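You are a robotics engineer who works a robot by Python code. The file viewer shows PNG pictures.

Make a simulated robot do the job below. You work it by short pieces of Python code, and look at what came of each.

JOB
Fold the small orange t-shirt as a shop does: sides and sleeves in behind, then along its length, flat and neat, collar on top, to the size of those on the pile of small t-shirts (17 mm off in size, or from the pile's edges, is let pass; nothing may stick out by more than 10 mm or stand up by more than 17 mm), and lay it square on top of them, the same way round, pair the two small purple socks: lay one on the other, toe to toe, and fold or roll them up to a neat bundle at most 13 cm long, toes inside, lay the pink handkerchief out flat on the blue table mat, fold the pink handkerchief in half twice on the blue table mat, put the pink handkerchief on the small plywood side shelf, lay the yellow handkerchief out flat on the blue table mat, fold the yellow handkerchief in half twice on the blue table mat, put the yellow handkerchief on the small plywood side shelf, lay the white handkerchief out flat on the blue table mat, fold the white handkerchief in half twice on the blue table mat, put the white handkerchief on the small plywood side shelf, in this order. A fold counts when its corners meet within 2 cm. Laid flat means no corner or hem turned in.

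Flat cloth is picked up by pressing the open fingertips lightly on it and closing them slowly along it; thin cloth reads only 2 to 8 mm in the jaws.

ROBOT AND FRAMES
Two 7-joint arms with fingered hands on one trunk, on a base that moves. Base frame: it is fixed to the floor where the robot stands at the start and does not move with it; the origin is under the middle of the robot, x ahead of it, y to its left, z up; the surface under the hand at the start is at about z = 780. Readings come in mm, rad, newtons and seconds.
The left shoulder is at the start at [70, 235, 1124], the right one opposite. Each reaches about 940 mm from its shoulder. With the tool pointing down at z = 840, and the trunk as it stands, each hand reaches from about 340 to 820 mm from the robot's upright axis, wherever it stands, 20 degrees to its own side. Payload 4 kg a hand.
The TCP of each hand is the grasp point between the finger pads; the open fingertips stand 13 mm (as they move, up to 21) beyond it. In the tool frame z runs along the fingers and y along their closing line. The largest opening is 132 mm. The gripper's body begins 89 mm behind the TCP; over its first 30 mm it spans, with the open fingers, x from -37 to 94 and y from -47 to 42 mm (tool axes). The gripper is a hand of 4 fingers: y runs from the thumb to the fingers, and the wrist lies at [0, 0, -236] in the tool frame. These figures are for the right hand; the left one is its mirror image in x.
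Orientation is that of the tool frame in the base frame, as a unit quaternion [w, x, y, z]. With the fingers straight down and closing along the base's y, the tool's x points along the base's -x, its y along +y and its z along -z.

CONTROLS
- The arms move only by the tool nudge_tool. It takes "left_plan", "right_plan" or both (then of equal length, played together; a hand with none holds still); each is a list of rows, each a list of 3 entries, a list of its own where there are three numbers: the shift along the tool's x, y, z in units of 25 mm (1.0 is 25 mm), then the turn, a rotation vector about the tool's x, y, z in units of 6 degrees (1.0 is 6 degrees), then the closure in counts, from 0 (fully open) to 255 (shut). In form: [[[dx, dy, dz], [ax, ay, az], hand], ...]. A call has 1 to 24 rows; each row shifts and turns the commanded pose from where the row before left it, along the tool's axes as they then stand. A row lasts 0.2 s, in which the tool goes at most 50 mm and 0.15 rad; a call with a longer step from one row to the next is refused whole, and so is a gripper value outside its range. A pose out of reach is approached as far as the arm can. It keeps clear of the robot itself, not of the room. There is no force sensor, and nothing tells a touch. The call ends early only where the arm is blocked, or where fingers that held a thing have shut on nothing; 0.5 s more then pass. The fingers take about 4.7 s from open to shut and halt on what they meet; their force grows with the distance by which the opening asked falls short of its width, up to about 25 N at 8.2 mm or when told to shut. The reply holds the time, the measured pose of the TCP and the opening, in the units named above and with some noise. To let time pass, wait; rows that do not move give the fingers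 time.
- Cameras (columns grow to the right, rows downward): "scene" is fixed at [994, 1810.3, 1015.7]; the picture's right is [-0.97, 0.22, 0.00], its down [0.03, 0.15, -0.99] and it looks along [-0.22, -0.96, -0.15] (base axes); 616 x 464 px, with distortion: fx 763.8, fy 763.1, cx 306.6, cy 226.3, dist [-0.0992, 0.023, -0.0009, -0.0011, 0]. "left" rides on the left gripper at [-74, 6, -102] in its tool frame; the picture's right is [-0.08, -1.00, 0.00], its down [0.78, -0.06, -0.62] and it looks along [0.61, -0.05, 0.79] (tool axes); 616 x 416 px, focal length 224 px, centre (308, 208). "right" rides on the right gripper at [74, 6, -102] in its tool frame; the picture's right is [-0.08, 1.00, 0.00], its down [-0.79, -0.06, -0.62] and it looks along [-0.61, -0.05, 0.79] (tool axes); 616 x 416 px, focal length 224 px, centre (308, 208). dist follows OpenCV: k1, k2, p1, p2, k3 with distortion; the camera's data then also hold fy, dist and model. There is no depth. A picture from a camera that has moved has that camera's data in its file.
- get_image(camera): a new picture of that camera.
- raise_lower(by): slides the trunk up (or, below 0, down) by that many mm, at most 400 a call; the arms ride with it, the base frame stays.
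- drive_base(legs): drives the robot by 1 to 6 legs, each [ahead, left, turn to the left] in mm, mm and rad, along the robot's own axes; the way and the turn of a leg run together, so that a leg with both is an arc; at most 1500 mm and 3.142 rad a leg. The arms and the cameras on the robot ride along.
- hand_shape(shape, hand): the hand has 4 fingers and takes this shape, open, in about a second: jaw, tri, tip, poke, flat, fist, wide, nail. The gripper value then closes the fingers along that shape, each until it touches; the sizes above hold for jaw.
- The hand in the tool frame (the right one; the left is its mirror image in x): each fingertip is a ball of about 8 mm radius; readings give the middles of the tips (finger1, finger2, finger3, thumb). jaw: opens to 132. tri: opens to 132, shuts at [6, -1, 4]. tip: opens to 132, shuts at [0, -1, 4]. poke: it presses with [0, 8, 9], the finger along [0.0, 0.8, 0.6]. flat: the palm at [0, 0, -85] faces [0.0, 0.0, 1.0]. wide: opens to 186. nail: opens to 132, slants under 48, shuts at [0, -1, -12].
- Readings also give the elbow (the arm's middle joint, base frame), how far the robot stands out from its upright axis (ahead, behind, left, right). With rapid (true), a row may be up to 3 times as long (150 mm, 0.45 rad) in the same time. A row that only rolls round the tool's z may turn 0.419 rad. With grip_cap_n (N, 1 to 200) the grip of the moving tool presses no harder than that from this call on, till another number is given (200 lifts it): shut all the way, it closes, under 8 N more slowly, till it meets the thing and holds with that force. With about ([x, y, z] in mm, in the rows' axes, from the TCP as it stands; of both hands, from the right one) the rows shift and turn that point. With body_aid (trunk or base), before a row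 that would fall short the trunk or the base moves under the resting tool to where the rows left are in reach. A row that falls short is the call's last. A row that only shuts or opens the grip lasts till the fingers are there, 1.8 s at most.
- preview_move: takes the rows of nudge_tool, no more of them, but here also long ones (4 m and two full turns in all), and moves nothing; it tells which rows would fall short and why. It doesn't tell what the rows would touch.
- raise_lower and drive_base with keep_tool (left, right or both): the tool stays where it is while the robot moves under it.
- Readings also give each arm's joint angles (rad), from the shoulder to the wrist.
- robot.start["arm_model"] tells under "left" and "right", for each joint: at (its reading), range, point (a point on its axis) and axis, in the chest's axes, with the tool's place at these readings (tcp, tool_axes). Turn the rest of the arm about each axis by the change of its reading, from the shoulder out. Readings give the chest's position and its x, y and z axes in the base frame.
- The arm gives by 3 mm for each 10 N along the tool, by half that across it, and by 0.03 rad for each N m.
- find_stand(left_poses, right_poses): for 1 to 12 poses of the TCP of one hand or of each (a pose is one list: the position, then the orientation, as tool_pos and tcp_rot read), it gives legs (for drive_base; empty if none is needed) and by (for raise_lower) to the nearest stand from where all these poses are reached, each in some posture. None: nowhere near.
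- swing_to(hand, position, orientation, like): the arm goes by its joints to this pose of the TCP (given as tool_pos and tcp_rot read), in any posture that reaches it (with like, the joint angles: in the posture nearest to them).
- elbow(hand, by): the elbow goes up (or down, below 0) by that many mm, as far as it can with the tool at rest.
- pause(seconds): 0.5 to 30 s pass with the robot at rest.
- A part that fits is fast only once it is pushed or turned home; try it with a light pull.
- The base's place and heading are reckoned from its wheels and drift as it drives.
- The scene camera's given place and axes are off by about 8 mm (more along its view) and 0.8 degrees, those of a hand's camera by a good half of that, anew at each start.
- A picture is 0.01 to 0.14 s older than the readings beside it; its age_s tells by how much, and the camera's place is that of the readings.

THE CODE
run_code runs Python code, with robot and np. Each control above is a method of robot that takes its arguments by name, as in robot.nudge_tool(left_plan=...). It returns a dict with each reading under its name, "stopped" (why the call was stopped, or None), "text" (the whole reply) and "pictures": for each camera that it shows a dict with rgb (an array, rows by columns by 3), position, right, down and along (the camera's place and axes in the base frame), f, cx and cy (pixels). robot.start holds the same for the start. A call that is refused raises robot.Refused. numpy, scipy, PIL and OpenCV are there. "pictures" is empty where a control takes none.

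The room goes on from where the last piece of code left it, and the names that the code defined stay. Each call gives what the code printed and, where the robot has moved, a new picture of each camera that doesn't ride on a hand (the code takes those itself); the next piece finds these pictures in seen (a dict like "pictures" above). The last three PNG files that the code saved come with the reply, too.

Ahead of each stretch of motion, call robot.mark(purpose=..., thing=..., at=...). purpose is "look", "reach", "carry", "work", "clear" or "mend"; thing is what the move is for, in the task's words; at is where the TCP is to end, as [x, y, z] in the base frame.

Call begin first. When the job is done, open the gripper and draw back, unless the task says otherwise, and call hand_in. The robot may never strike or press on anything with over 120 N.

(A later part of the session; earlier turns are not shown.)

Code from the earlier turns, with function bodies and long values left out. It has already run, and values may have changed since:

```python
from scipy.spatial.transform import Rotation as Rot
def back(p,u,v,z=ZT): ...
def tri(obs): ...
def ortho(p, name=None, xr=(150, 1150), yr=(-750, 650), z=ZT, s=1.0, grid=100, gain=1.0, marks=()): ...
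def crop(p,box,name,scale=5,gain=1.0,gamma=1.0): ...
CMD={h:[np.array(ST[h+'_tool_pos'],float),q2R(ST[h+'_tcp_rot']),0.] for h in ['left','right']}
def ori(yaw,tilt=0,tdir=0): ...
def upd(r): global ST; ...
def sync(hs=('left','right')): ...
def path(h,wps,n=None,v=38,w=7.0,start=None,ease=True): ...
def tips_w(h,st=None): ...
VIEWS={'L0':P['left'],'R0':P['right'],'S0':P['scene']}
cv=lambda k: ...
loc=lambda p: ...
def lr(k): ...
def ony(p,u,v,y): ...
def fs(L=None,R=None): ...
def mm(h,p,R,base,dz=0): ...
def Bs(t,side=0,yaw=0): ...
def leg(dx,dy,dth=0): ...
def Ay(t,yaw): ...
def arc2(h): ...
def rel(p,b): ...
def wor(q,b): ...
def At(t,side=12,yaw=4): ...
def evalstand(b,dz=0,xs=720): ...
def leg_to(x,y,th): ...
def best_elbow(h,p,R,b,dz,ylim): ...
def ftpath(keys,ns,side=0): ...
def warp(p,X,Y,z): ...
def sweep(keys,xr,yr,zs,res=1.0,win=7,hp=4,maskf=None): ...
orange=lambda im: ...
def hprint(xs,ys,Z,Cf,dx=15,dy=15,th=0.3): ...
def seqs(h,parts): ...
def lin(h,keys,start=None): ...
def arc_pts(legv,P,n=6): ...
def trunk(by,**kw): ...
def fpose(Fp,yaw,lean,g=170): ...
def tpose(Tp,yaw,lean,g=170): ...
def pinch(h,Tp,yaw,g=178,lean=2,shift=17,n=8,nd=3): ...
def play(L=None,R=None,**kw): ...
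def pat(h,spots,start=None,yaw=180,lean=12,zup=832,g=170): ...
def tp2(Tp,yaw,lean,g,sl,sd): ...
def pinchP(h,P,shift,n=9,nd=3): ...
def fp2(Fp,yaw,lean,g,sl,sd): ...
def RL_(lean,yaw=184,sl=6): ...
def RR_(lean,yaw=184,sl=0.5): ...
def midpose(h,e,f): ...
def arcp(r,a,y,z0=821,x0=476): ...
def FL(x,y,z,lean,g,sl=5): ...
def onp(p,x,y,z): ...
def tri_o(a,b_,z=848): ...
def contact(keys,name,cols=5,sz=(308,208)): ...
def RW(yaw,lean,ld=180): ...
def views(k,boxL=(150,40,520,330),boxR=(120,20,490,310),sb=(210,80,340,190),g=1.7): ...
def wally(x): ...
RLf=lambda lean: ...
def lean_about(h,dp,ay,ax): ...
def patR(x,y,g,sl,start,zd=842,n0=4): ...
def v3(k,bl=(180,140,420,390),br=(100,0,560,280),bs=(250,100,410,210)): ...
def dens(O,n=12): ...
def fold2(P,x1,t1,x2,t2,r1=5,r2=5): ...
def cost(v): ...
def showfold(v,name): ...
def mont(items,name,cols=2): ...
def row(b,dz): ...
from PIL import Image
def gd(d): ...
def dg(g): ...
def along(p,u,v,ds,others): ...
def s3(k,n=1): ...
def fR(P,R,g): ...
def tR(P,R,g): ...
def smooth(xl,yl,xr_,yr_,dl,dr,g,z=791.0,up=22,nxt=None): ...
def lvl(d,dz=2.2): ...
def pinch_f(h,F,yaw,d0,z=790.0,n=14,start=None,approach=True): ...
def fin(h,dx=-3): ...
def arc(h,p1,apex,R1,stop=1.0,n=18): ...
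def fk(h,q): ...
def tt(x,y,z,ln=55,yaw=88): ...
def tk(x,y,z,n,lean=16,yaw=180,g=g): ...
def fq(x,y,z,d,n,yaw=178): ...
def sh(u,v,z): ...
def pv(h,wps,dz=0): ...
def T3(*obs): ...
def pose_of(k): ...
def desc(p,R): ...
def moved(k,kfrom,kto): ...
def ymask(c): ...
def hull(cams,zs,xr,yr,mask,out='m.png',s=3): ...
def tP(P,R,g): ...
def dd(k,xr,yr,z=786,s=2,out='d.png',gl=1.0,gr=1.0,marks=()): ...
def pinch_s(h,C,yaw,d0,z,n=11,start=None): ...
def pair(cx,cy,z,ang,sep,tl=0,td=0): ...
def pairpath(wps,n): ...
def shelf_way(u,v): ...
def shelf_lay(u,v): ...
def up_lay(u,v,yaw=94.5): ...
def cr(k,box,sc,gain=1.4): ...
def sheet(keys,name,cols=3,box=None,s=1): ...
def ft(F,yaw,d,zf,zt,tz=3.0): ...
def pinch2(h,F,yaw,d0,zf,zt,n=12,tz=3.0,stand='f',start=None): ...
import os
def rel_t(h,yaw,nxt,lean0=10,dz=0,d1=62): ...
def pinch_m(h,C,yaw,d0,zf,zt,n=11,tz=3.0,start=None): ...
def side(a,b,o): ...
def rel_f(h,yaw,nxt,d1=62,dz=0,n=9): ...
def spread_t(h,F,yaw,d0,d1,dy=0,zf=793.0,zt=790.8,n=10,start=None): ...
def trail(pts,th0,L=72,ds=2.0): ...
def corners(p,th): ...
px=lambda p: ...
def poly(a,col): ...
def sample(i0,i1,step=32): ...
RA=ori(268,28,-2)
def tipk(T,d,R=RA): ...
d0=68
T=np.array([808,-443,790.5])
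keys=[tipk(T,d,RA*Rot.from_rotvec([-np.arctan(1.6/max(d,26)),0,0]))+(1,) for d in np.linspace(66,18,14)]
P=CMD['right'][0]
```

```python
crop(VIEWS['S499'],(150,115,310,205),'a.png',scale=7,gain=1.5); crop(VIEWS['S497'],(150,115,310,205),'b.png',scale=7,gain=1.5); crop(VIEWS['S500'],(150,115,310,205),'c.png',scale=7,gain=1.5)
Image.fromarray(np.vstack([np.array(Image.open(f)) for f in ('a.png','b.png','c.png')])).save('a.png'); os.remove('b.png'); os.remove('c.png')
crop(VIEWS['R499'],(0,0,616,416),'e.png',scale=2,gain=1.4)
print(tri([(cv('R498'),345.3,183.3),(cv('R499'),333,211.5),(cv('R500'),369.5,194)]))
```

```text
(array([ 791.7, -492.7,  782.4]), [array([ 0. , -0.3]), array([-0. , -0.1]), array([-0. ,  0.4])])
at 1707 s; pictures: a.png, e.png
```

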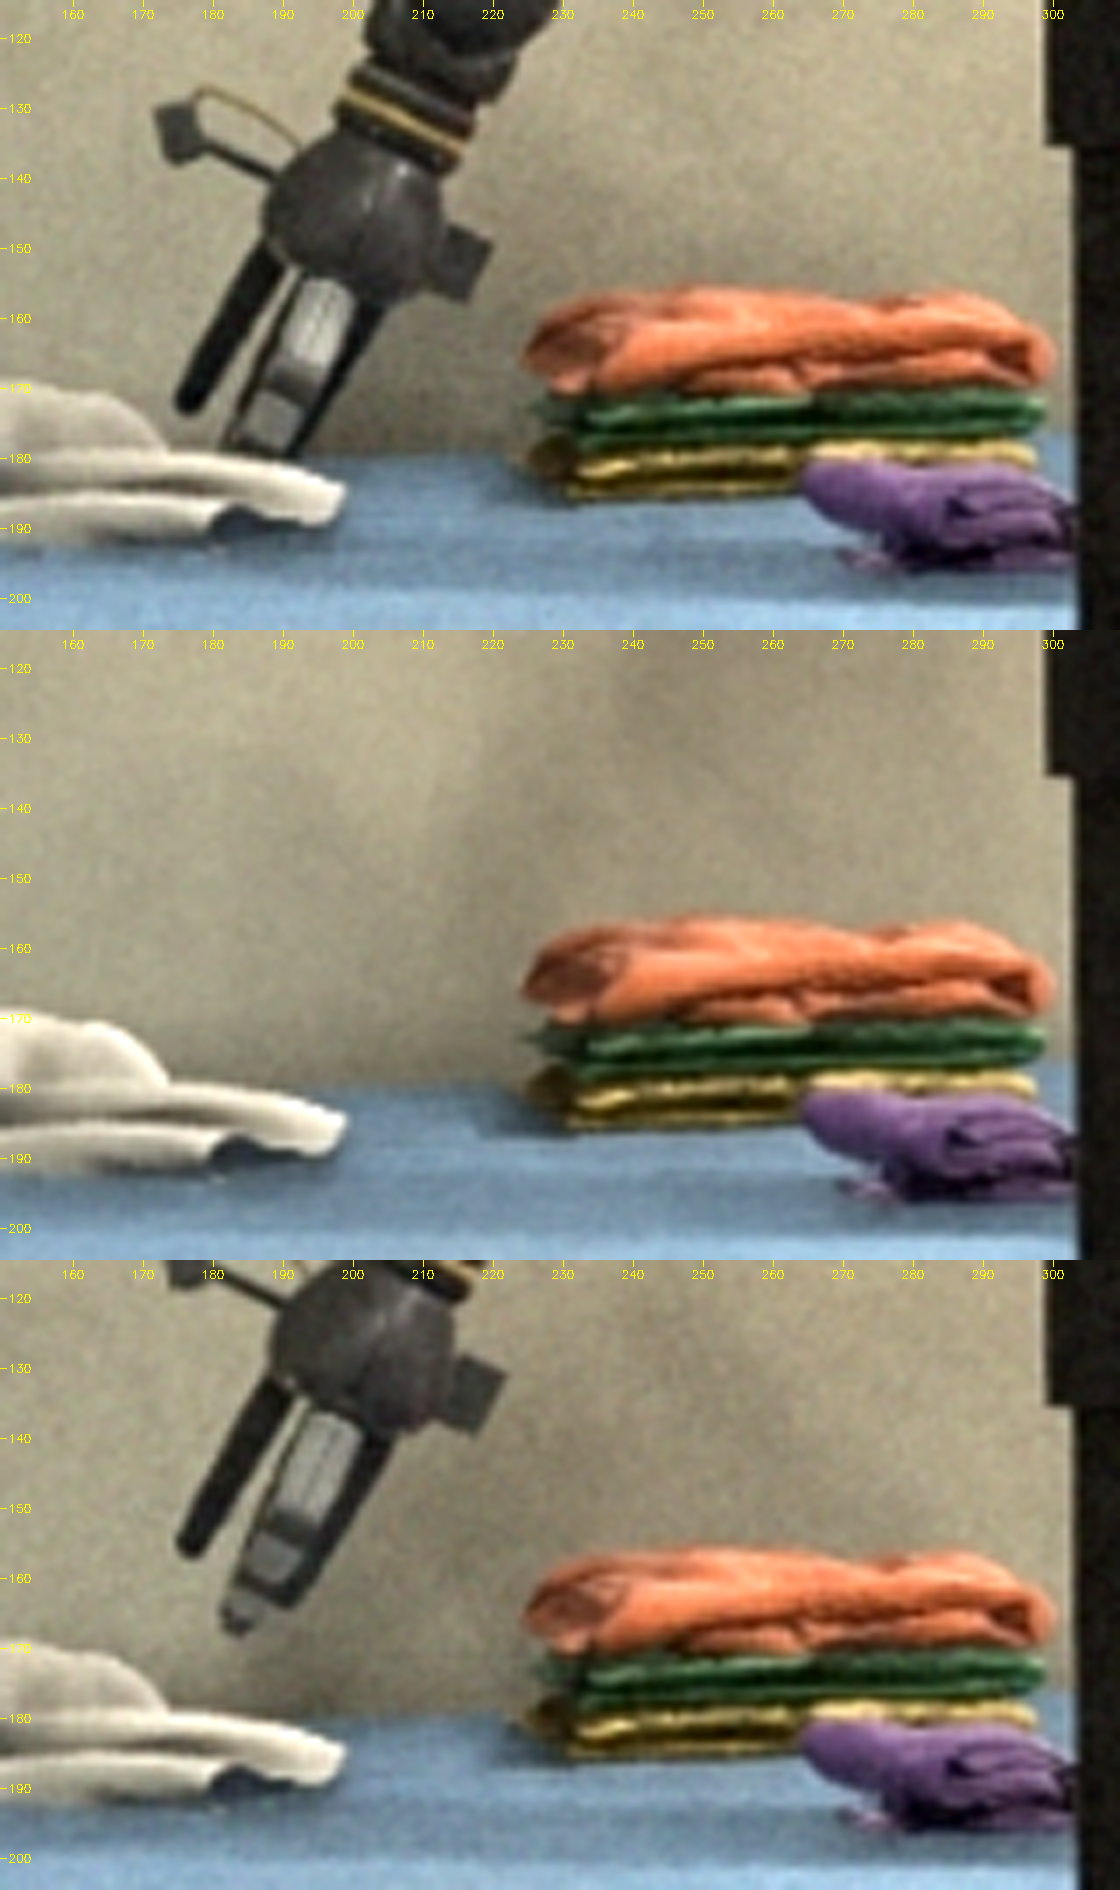

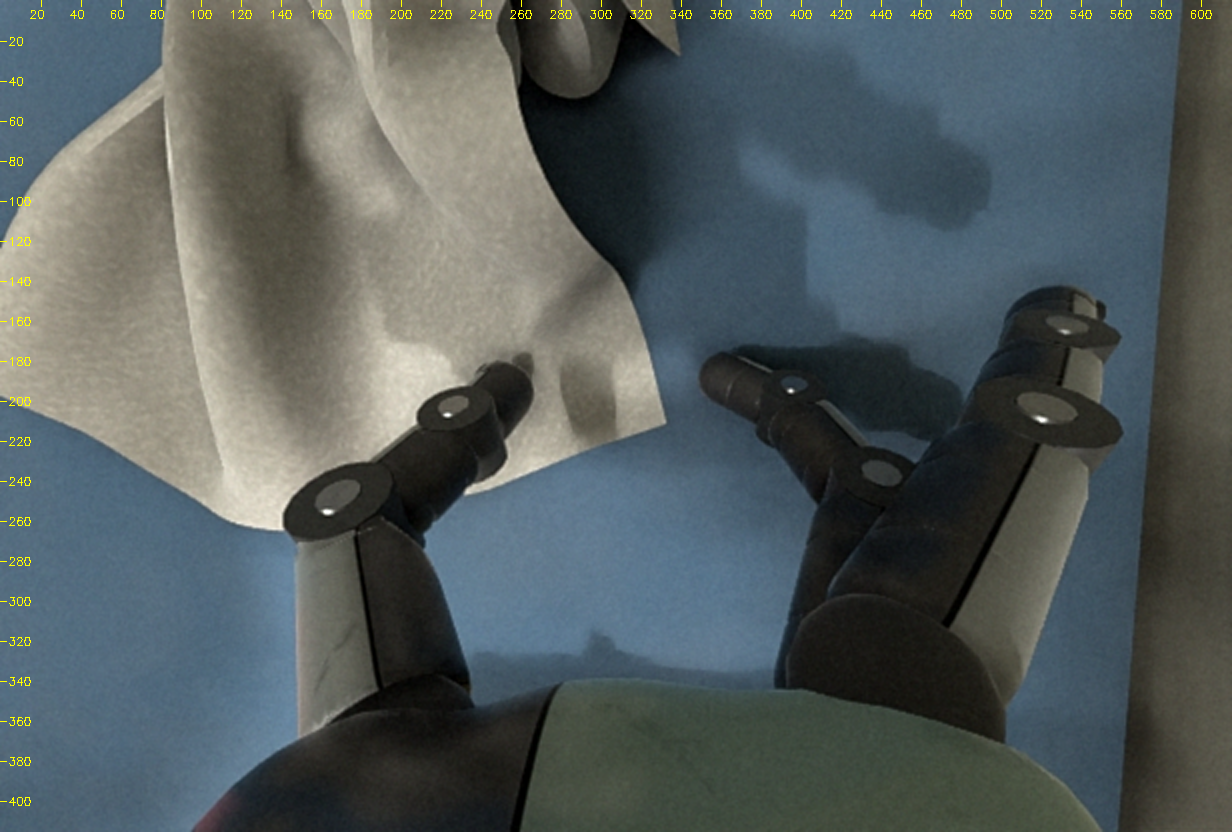

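```python
RA=ori(268,27,-2)
def tipk2(T,d,dz=2.6): 
    R=RA*Rot.from_rotvec([-np.arctan(dz/max(d,21)),0,0]); return (np.array(T,float)-R.apply([0,-d/2-0.7,3.2]),R,min(255,gd(d)))
T=np.array([808,-443,788.0]); d0=66
k=tipk2(T+[0,0,58],d0)
robot.mark(purpose='mend',thing='white handkerchief',at=[806,-476,792])
play(R=lin('right',[k+(8,),k+(2,)]),quiet=True); trunk(-35); CMD['right'][2]=gd(d0)
keys=[tipk2(T+[0,0,7],d0)+(2,),tipk2(T,d0)+(2,),tipk2(T,d0)+(2,)]
play(R=lin('right',keys)); print(tips_w('right')); s3('501',1); crop(VIEWS['R501'],(150,60,480,330),'b.png',scale=3,gain=1.5)
```

```text
None [9.4, 27.6, 1161.6] [-640.0, 300.0]
right pos [ 804.8 -474.5  798.3] err [0.  2.  6.3] rot err deg [ 0.9 -0.   0.2] w 47.6 g 162.27272727272728 
   q [1.611, 0.604, -2.358, 0.585, -0.586, 0.456, -2.662] elbow [377.1, -374.8, 1150.0] 
   tips [[22.9, 102.6, -11.9], [-0.4, 32.1, 5.0], [-22.4, 99.6, -9.0], [-0.4, -32.9, 3.7]]
t 1712.0 base [-7.8, 25.6, 0.033] chest [7.5, 28.9, 1161.8] stopped None
[[ 814.7 -577.3  821.2]
 [ 805.1 -506.7  794.3]
 [ 775.8 -572.8  798. ]
 [ 807.8 -441.8  794.2]]
at 1712 s; pictures: scene, b.png
```

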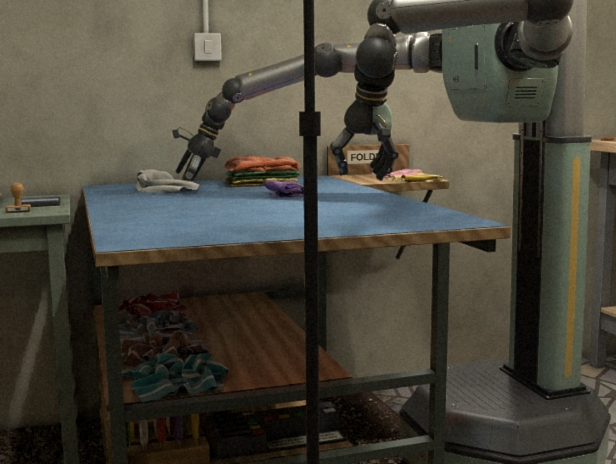

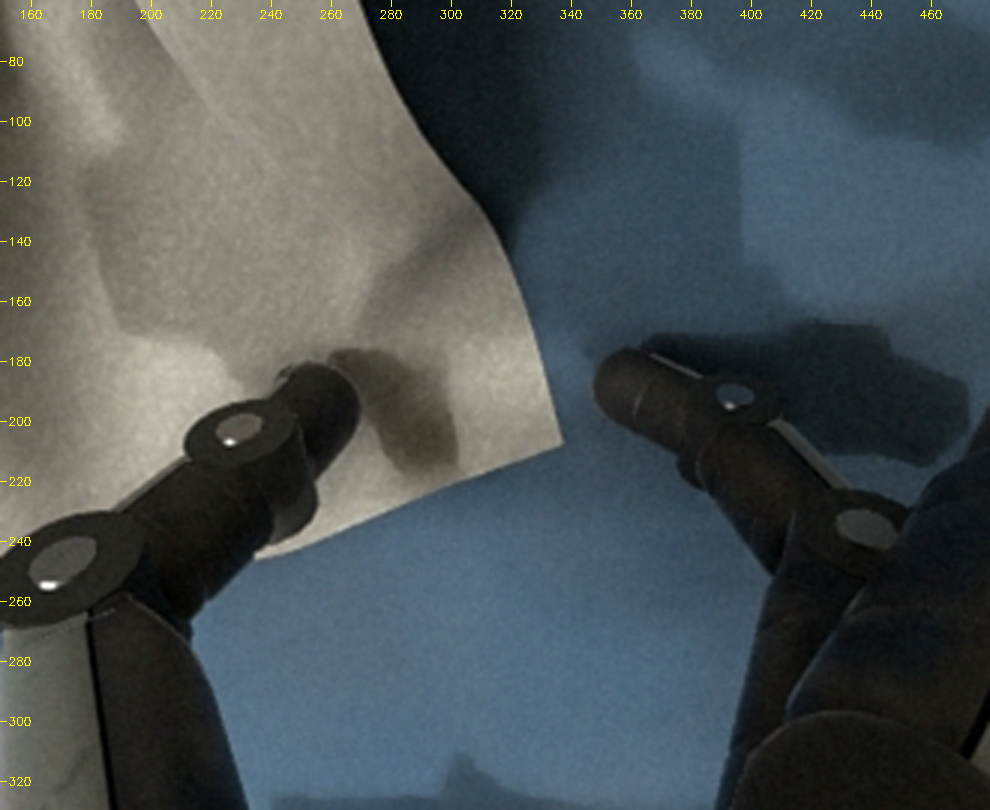

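```python
T=np.array([808,-443,789.5])
keys=[tipk2(T,d,2.0)+(1,) for d in np.linspace(63,36,9)]; keys.append(keys[-1][:3]+(1,))
play(R=lin('right',keys),grip_cap_n=11); print(tips_w('right')); s3('502',1); crop(VIEWS['R502'],(150,60,540,330),'b.png',scale=3,gain=1.5)
```

```text
right pos [ 805.8 -460.7  798.7] err [0.4 0.7 5.4] rot err deg [ 0.5 -0.3  0.3] w 17.8 g 220.22727272727272 
   q [1.641, 0.611, -2.349, 0.672, -0.607, 0.37, -2.642] elbow [375.0, -377.0, 1159.1] 
   tips [[23.2, 101.2, -11.0], [-0.5, 16.4, 5.1], [-23.1, 100.9, -11.4], [-0.3, -16.5, 3.6]]
t 1714.5 base [-7.7, 25.6, 0.031] chest [8.0, 28.4, 1161.7] stopped None
[[ 815.8 -561.7  823.2]
 [ 806.8 -477.4  794.6]
 [ 774.5 -560.   802.3]
 [ 808.1 -444.4  794.7]]
at 1714 s; pictures: scene, b.png
```

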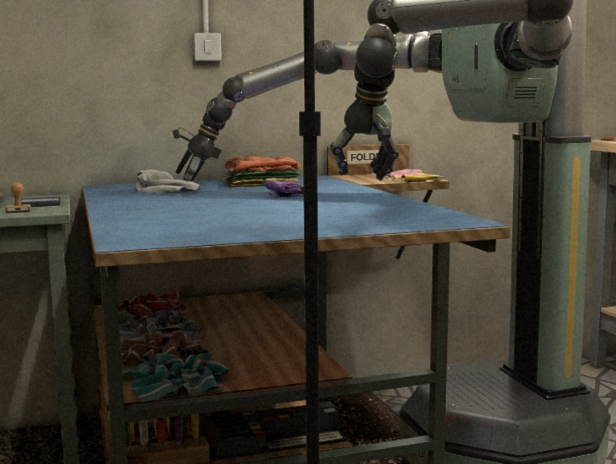

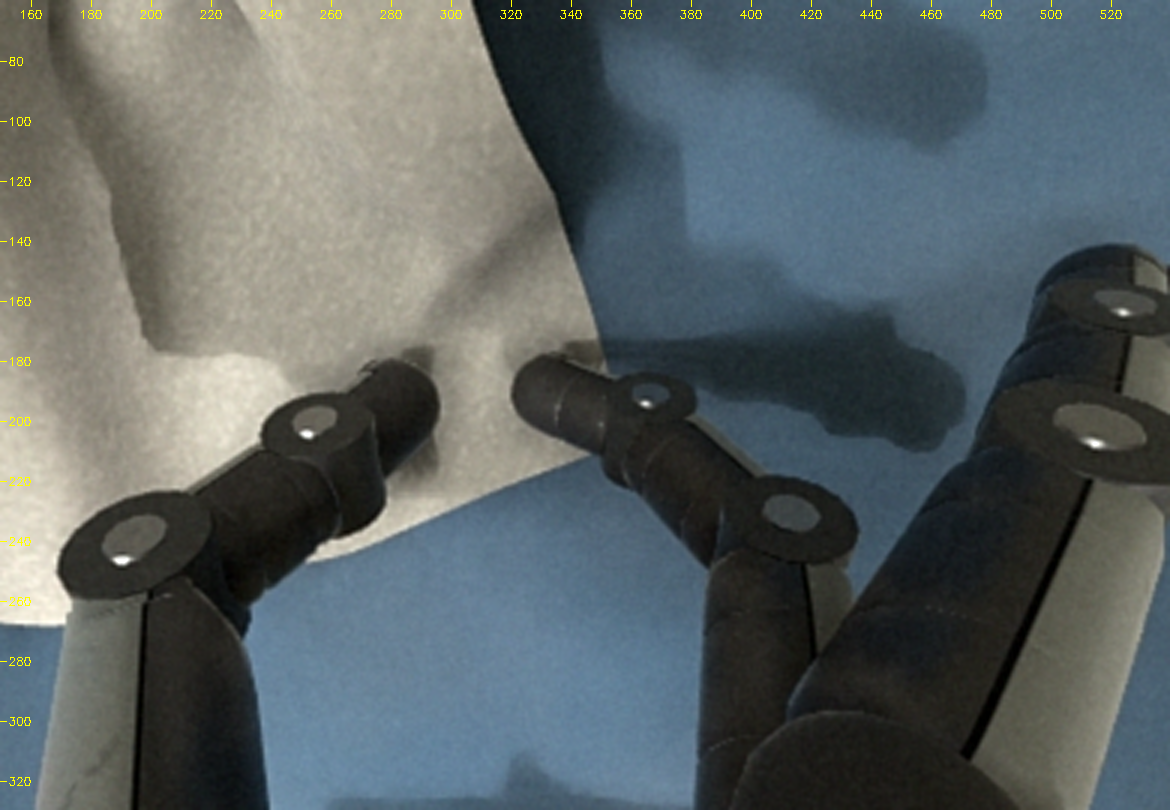

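```python
RA=ori(266,28,-8)
g=gd(62); C=np.array([812,-371,803.0])
wps=[((806,-455,825),RA,g),((808,-410,850),RA,g),(C+[0,0,35],RA,g),(C,RA,g)]
sr=path('right',wps,n=13)
robot.mark(purpose='reach',thing='white handkerchief',at=list(C))
play(R=sr); s3('503',1); crop(VIEWS['R503'],(100,0,540,330),'b.png',scale=2.5 if False else 3,gain=1.5)
```

```text
right pos [ 812.1 -370.3  802.1] err [ 0.1  0.7 -0.9] rot err deg [ 0. -0. -0.] w 45.1 g 170.00000000000003 
   q [1.703, 0.576, -2.292, 0.894, -0.677, 0.178, -2.501] elbow [380.9, -365.0, 1180.0] 
   tips [[22.9, 102.9, -12.5], [0.7, 29.9, 4.8], [-23.3, 103.1, -13.3], [-0.2, -32.1, 3.5]]
t 1717.6 base [-7.7, 25.6, 0.033] chest [9.9, 27.9, 1161.6] stopped None
at 1718 s; pictures: scene, b.png
```

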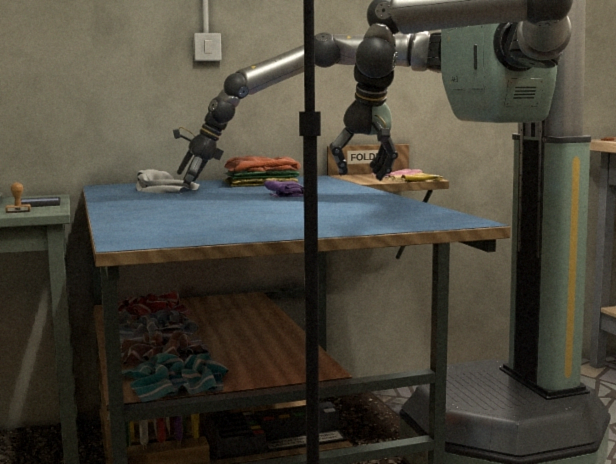

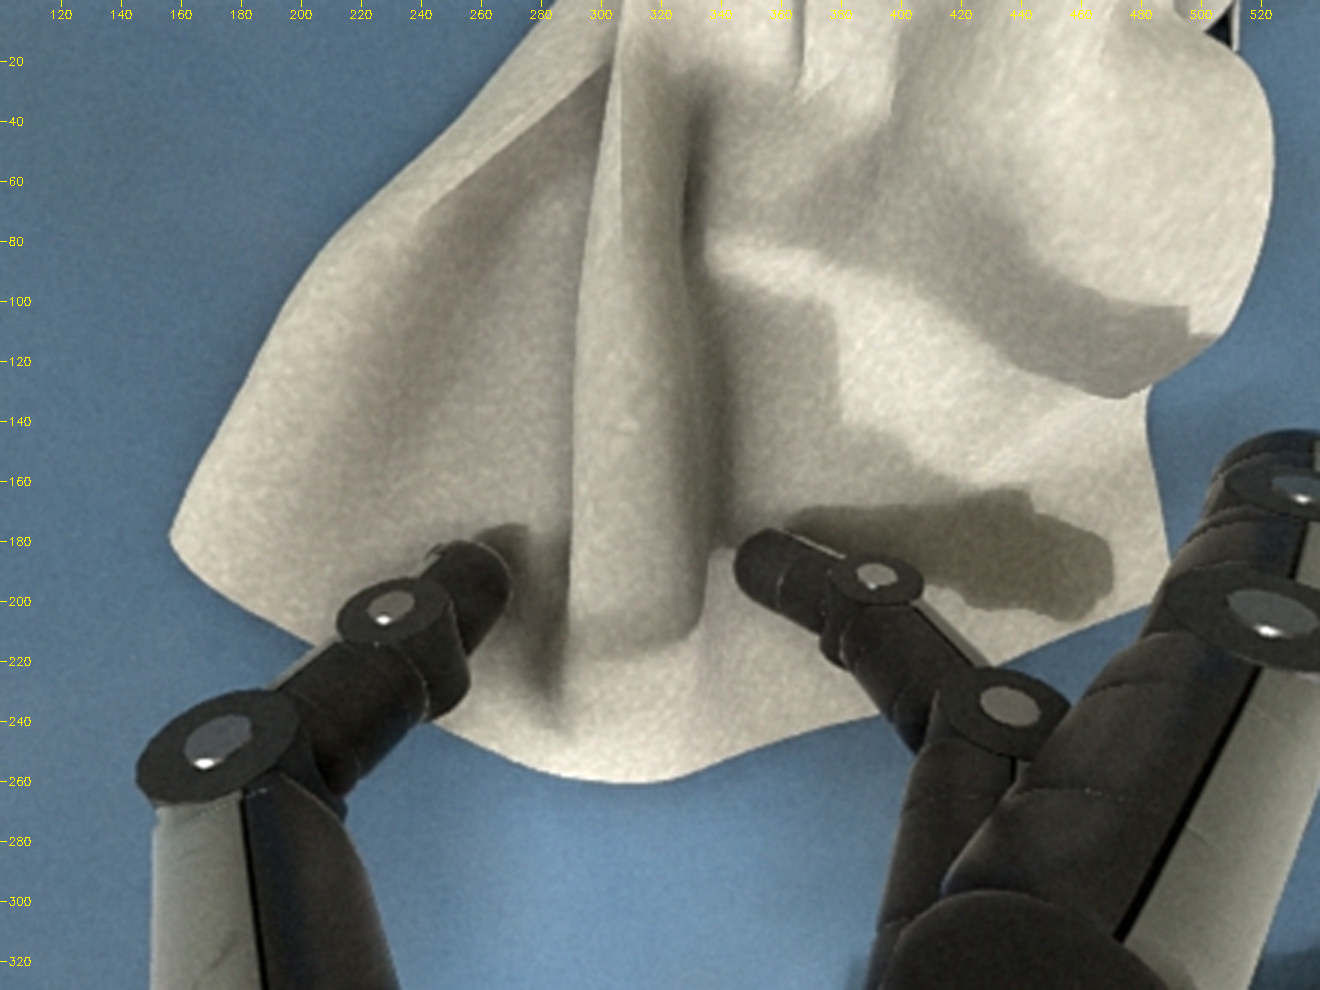

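```python
C=np.array([812,-372,801.5]); Rl=RA*Rot.from_rotvec([-np.radians(5),0,0])
s=lin('right',[(C,RA,gd(50),3),(C,Rl,255,8),(C,Rl,255,3)])
play(R=s,grip_cap_n=11)
robot.mark(purpose='carry',thing='white handkerchief',at=[712,-205,808])
wps=[(C+[-6,10,7],Rl,255),((765,-290,809),ori(262,24,-8)*Rot.from_rotvec([-np.radians(5),0,0]),255),((712,-205,808),ori(256,20,-14)*Rot.from_rotvec([-np.radians(5),0,0]),255)]
play(R=path('right',wps,n=12)); s3('504',1); lr('504'); ortho(cv('R504'),'a.png',z=786,xr=(560,900),yr=(-450,-60),s=2.5,grid=50,gain=1.3);
```

```text
right pos [ 811.6 -371.5  800.2] err [-0.4  0.5 -1.3] rot err deg [ 0.1 -0.1  0.1] w 7.0 g 255.0 
   q [1.705, 0.534, -2.313, 0.897, -0.726, 0.108, -2.463] elbow [387.1, -351.9, 1181.0] 
   tips [[23.0, 78.5, 4.1], [0.8, 5.4, 2.4], [-22.3, 84.8, 1.1], [0.2, -12.1, 1.7]]
t 1721.2 base [-7.8, 25.6, 0.033] chest [9.9, 28.0, 1161.6] stopped None
right pos [ 711.9 -205.1  806.4] err [-0.1 -0.1 -1.6] rot err deg [ 0.2 -0.1  0.2] w 5.6 g 255 
   q [1.74, 0.469, -2.065, 1.311, -1.121, -0.113, -1.993] elbow [396.0, -328.0, 1201.0] 
   tips [[23.0, 78.5, 4.1], [-0.1, 6.4, 2.9], [-23.3, 78.5, 3.3], [-0.3, -12.1, 3.3]]
t 1724.8 base [-7.8, 25.6, 0.033] chest [9.9, 28.6, 1162.5] stopped None
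at 1725 s; pictures: scene, lr.png, a.png
```

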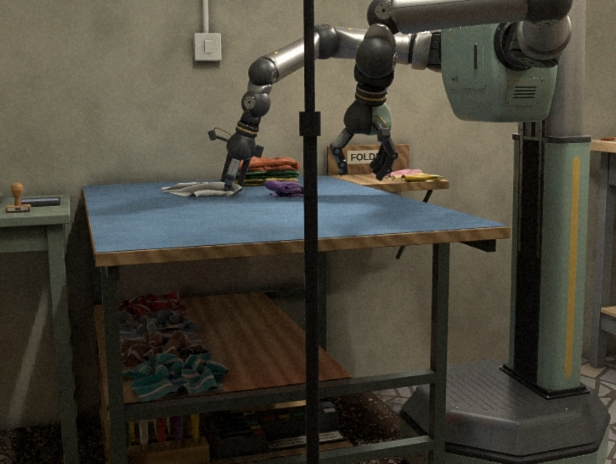

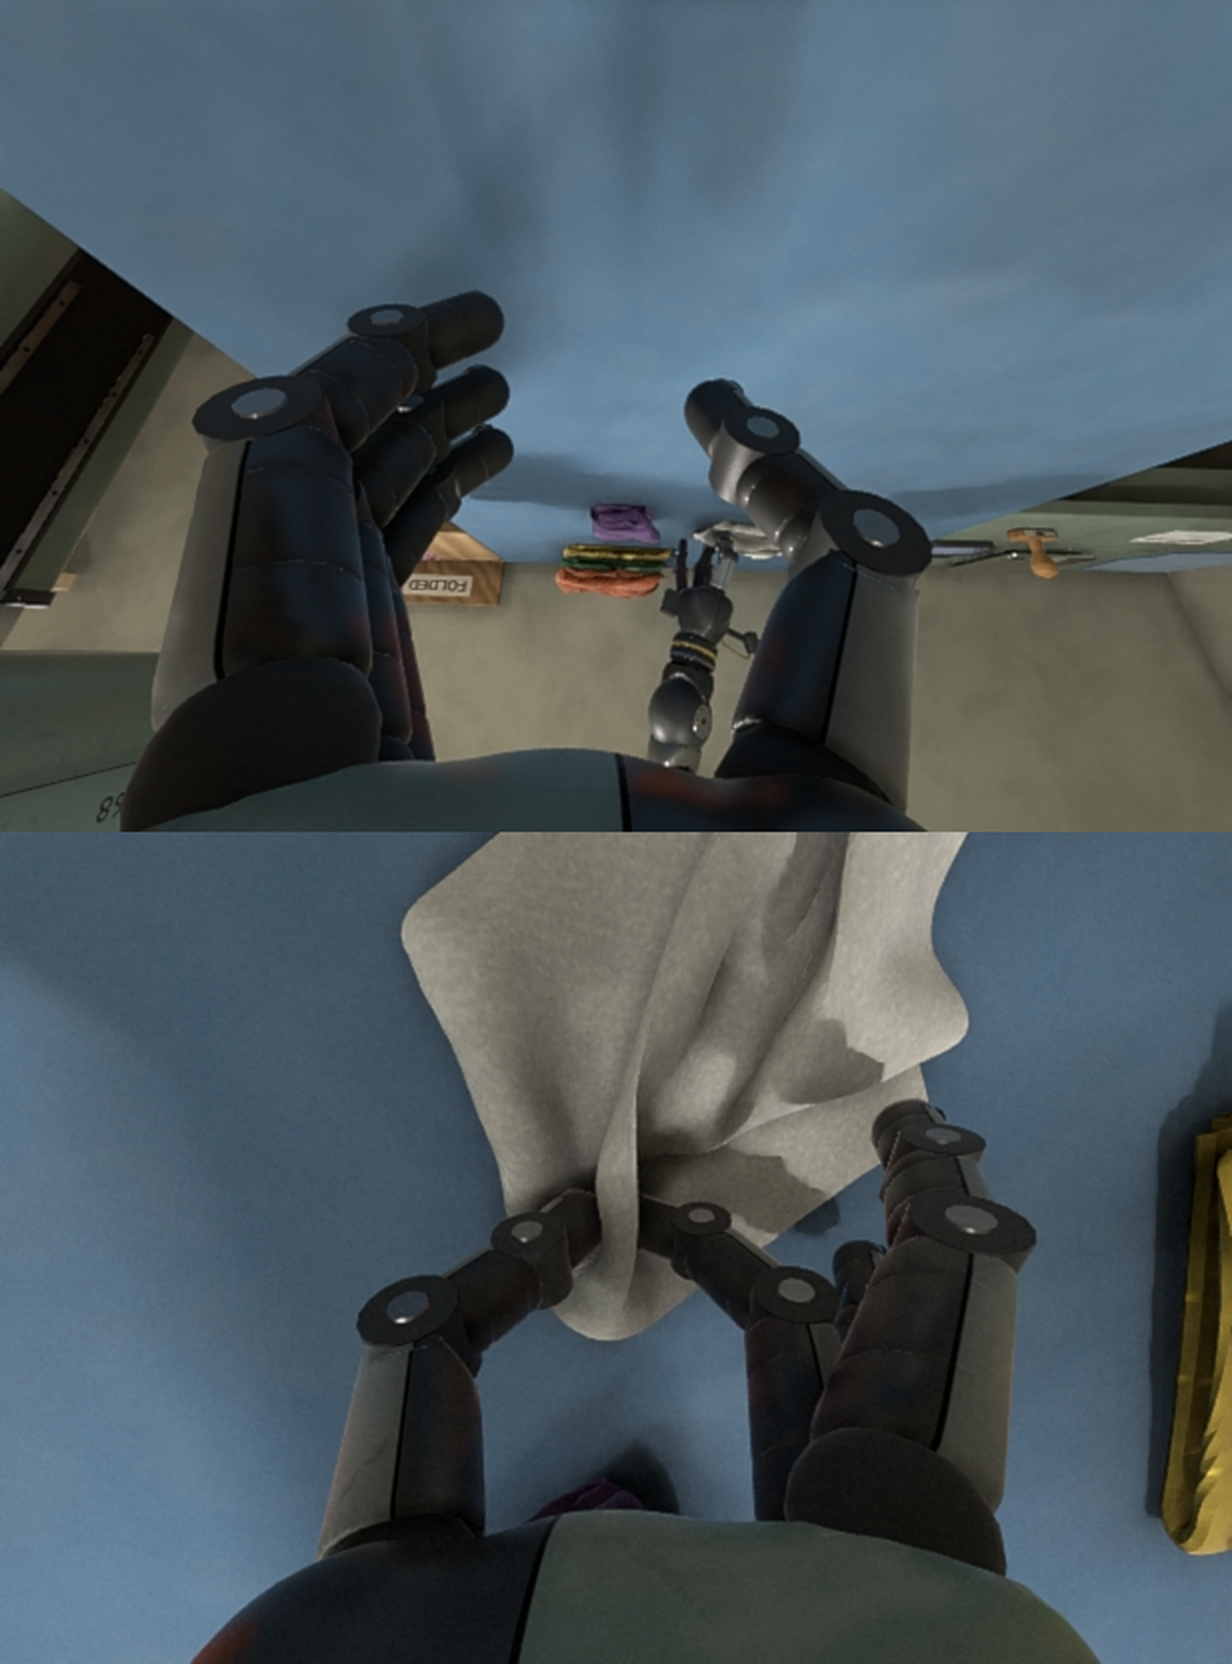

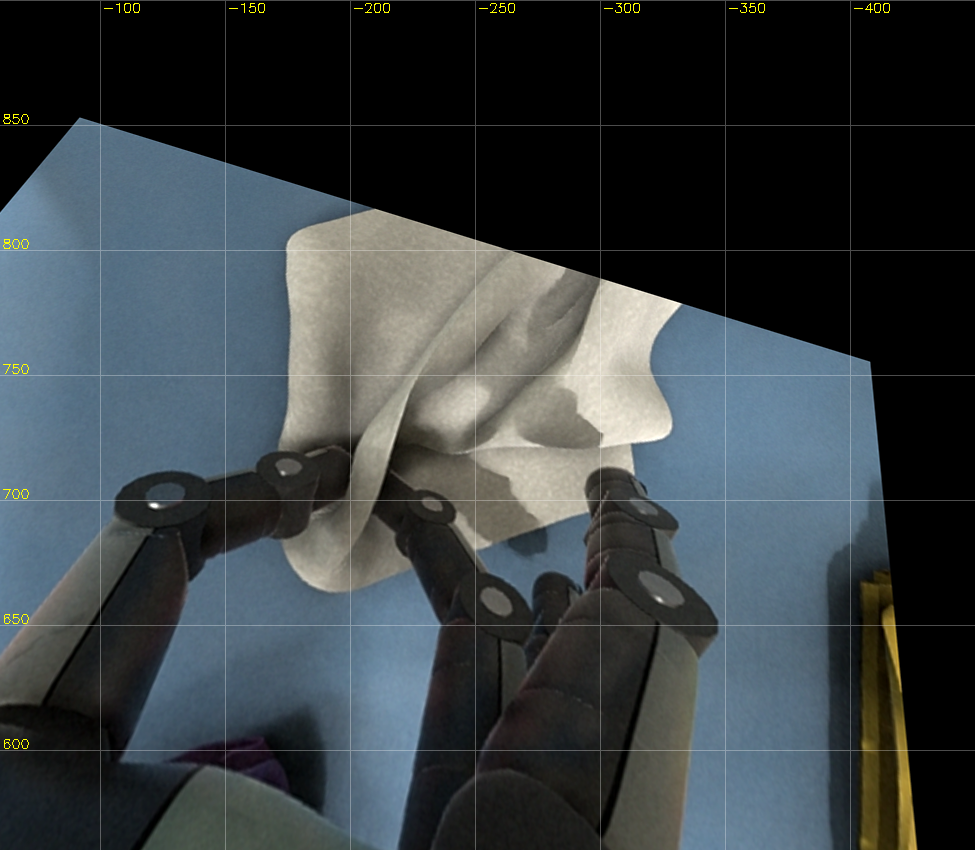

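```python
P,R,_=CMD['right']
s=lin('right',[(P,R,gd(55),6)])
s+=path('right',[(P+[0,0,45],ori(250,14,-14),gd(62)),((695,-260,905),ori(190,6,-10),gd(62))],n=11,start=s[-1])
robot.mark(purpose='reach',thing='white handkerchief',at=[705,-300,796])
play(R=s,quiet=True)
r=robot.hand_shape(shape='jaw',hand='right'); upd(r); sync()
wps=[((690,-285,885),ori(140,3,-10),gd(66)),((690,-300,860),ori(100),gd(66))]
print(pv('right',wps))
play(R=path('right',wps,n=13)); s3('505',2); crop(VIEWS['R505'],(0,0,616,416),'b.png',scale=2,gain=1.3); ortho(cv('R505'),'a.png',z=785,xr=(620,900),yr=(-450,-130),s=3,grid=50,gain=1.3);
```

```text
every row is in reach
right pos [ 690.  -299.3  859.4] err [ 0.   0.7 -0.6] rot err deg [ 0.2  0.1 -0. ] w 48.3 g 162.27272727272728 
   q [1.806, 0.497, -2.122, 0.906, -1.335, 0.429, 0.264] elbow [389.1, -336.9, 1218.0] 
   tips [[23.3, 31.2, 5.4], [0.0, 32.8, 5.3], [-22.9, 32.6, 4.8], [0.2, -34.1, 3.2]]
t 1734.4 base [-7.8, 25.6, 0.033] chest [9.7, 28.2, 1161.4] stopped None
at 1734 s; pictures: scene, b.png, a.png
```

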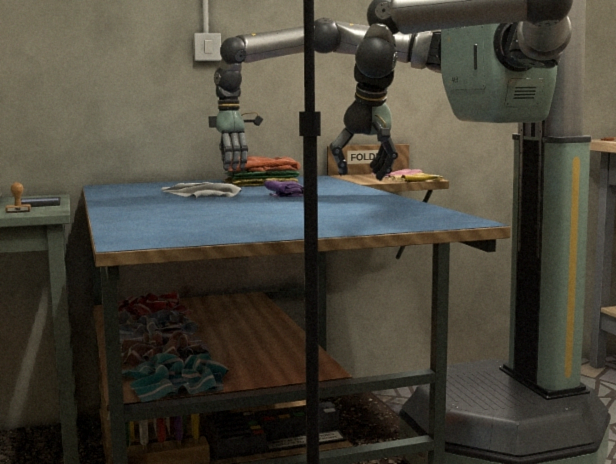

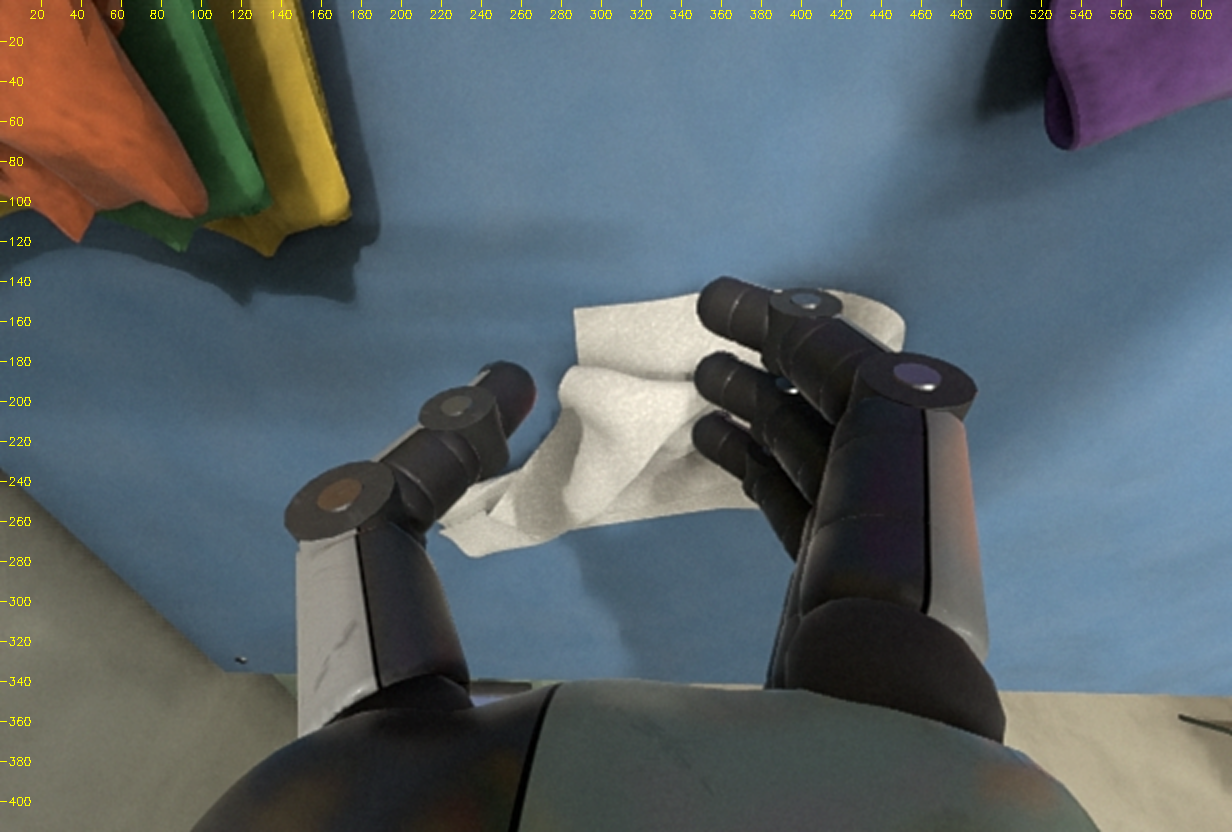

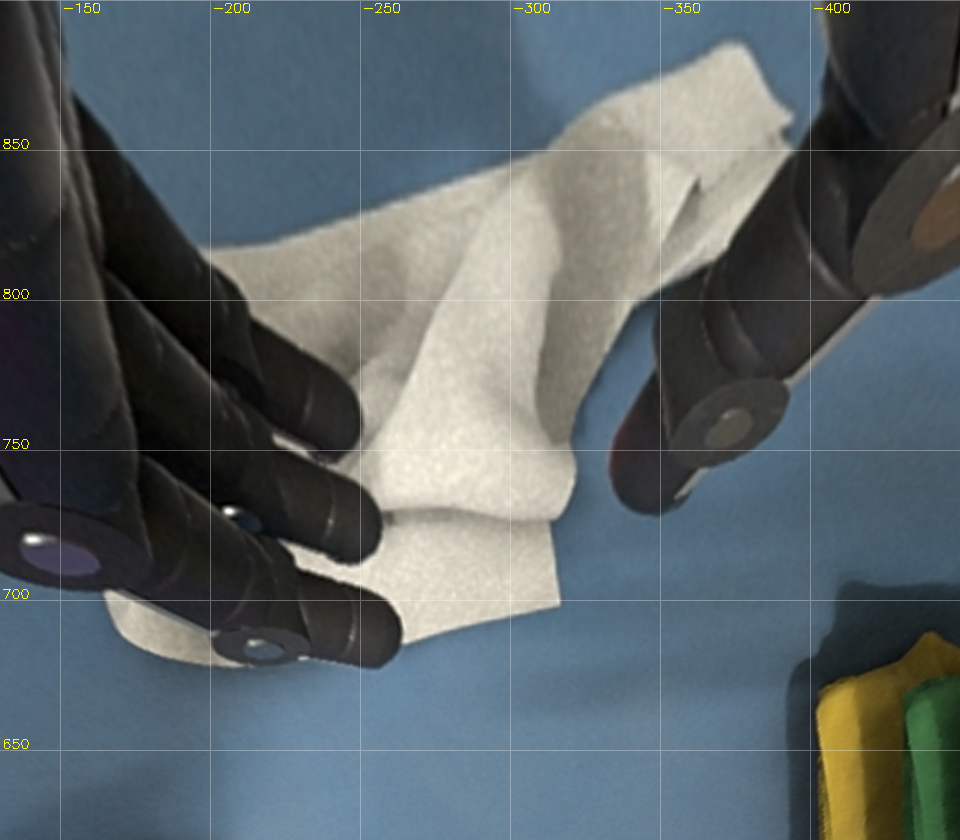

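```python
g=gd(66)
a=tpose((707,-303,812),100,8,g); b=tpose((707,-303,789.8),100,8,g); c=tpose((677,-310,789.8),100,8,g); e=tpose((677,-312,812),100,8,g); f=ft((672,-270),101,66,830,829,3.0)
s=path('right',[a],n=5)+lin('right',[(b[0]+[0,0,6],b[1],g,2),b+(2,),c+(6,),e+(2,),f+(3,)],start=a)
robot.mark(purpose='work',thing='white handkerchief',at=list(np.round(f[0])))
play(R=s); s3('506',2); crop(VIEWS['R506'],(100,40,520,330),'b.png',scale=3,gain=1.3); ortho(cv('R506'),'a.png',z=785,xr=(620,820),yr=(-400,-180),s=4,grid=50,gain=1.3);
```

```text
right pos [ 678.4 -301.8  832.5] err [ 0.2  0.1 -1. ] rot err deg [ 0.   0.1 -0.3] w 47.9 g 162.27272727272728 
   q [1.778, 0.552, -2.133, 0.972, -1.264, 0.438, 0.286] elbow [383.1, -355.0, 1208.0] 
   tips [[23.3, 31.2, 5.4], [0.0, 32.8, 5.3], [-22.9, 32.6, 4.8], [0.2, -34.1, 3.2]]
t 1738.9 base [-7.8, 25.6, 0.033] chest [9.5, 27.9, 1162.1] stopped None
at 1739 s; pictures: scene, b.png, a.png
```

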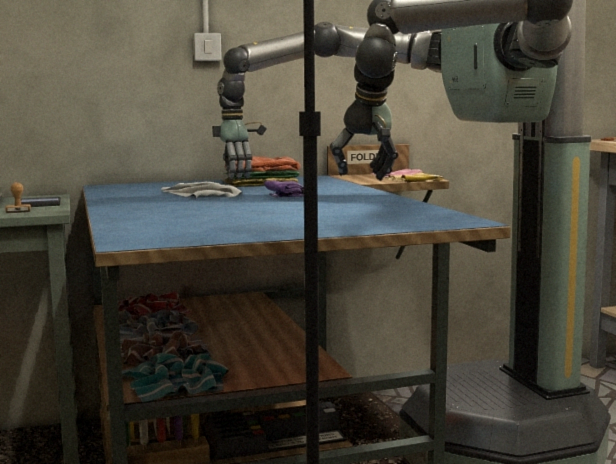

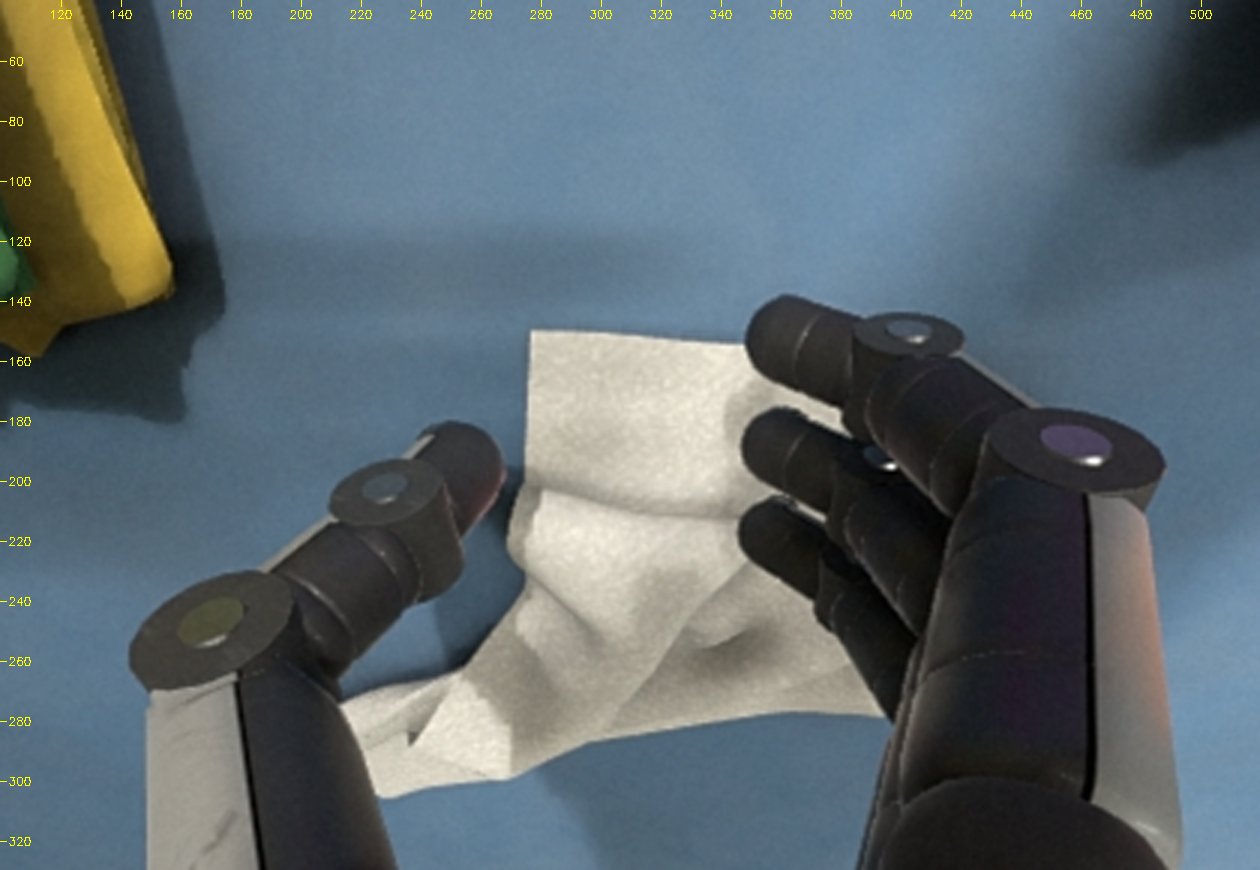

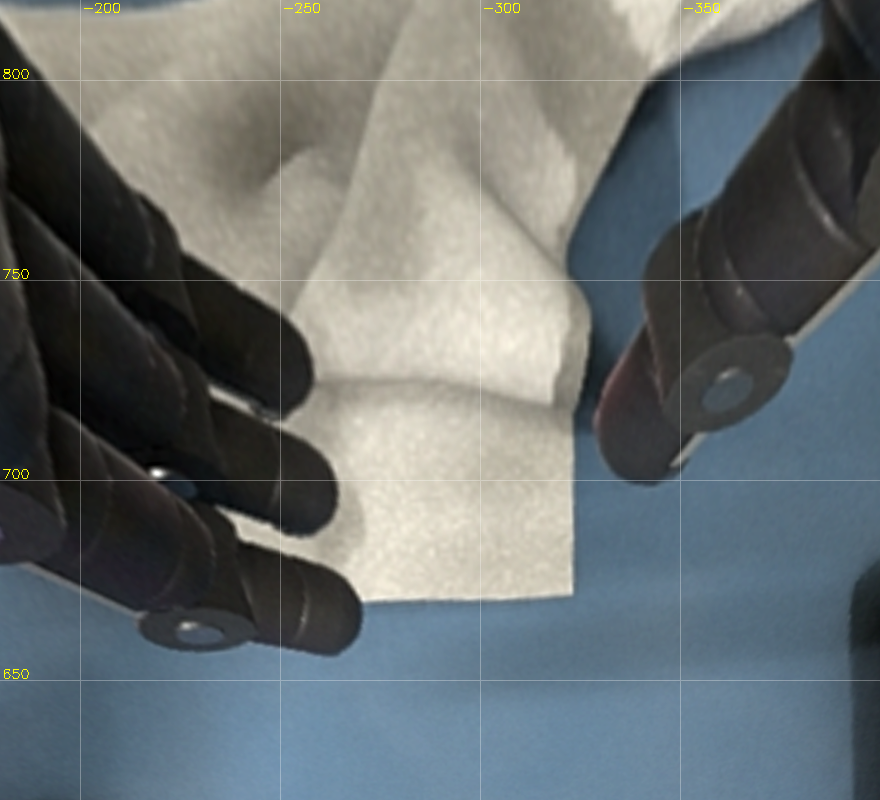

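```python
s=pinch2('right',(690,-274),91,68,790.0,789.2,n=13,tz=2.8)
robot.mark(purpose='reach',thing='white handkerchief',at=[690,-283,795])
play(R=s,grip_cap_n=11)
P=CMD['right'][0]
robot.mark(purpose='carry',thing='white handkerchief',at=[595,0,1185])
play(R=path('right',[(P+[0,2,22],ori(91),255),(P+[4,10,70],ori(95),255)],n=6)); s3('507',1); crop(VIEWS['R507'],(100,40,520,330),'b.png',scale=3,gain=1.3)
```

```text
right pos [ 690.7 -282.   794.8] err [0.5 0.8 0.8] rot err deg [ 0.2  0.3 -0.1] w 9.1 g 255.0 
   q [1.66, 0.504, -2.061, 0.834, -1.225, 0.461, 0.403] elbow [394.2, -338.8, 1174.9] 
   tips [[23.3, 8.5, 2.7], [0.3, 10.7, 3.8], [-23.5, 8.8, 3.7], [0.7, -7.6, 0.4]]
t 1744.2 base [-7.8, 25.6, 0.033] chest [9.3, 28.3, 1162.1] stopped None
right pos [ 695.1 -272.   863.8] err [ 0.9  0.8 -0.2] rot err deg [ 0.1  0.2 -0.2] w 1.0 g 255 
   q [1.796, 0.445, -2.093, 0.881, -1.358, 0.421, 0.382] elbow [395.9, -319.9, 1218.1] 
   tips [[23.1, 4.0, 2.7], [0.5, 11.0, 6.3], [-23.3, 2.5, 2.7], [-0.3, -5.0, 0.8]]
t 1745.9 base [-7.8, 25.6, 0.033] chest [9.7, 28.1, 1162.1] stopped None
at 1746 s; pictures: scene, b.png
```

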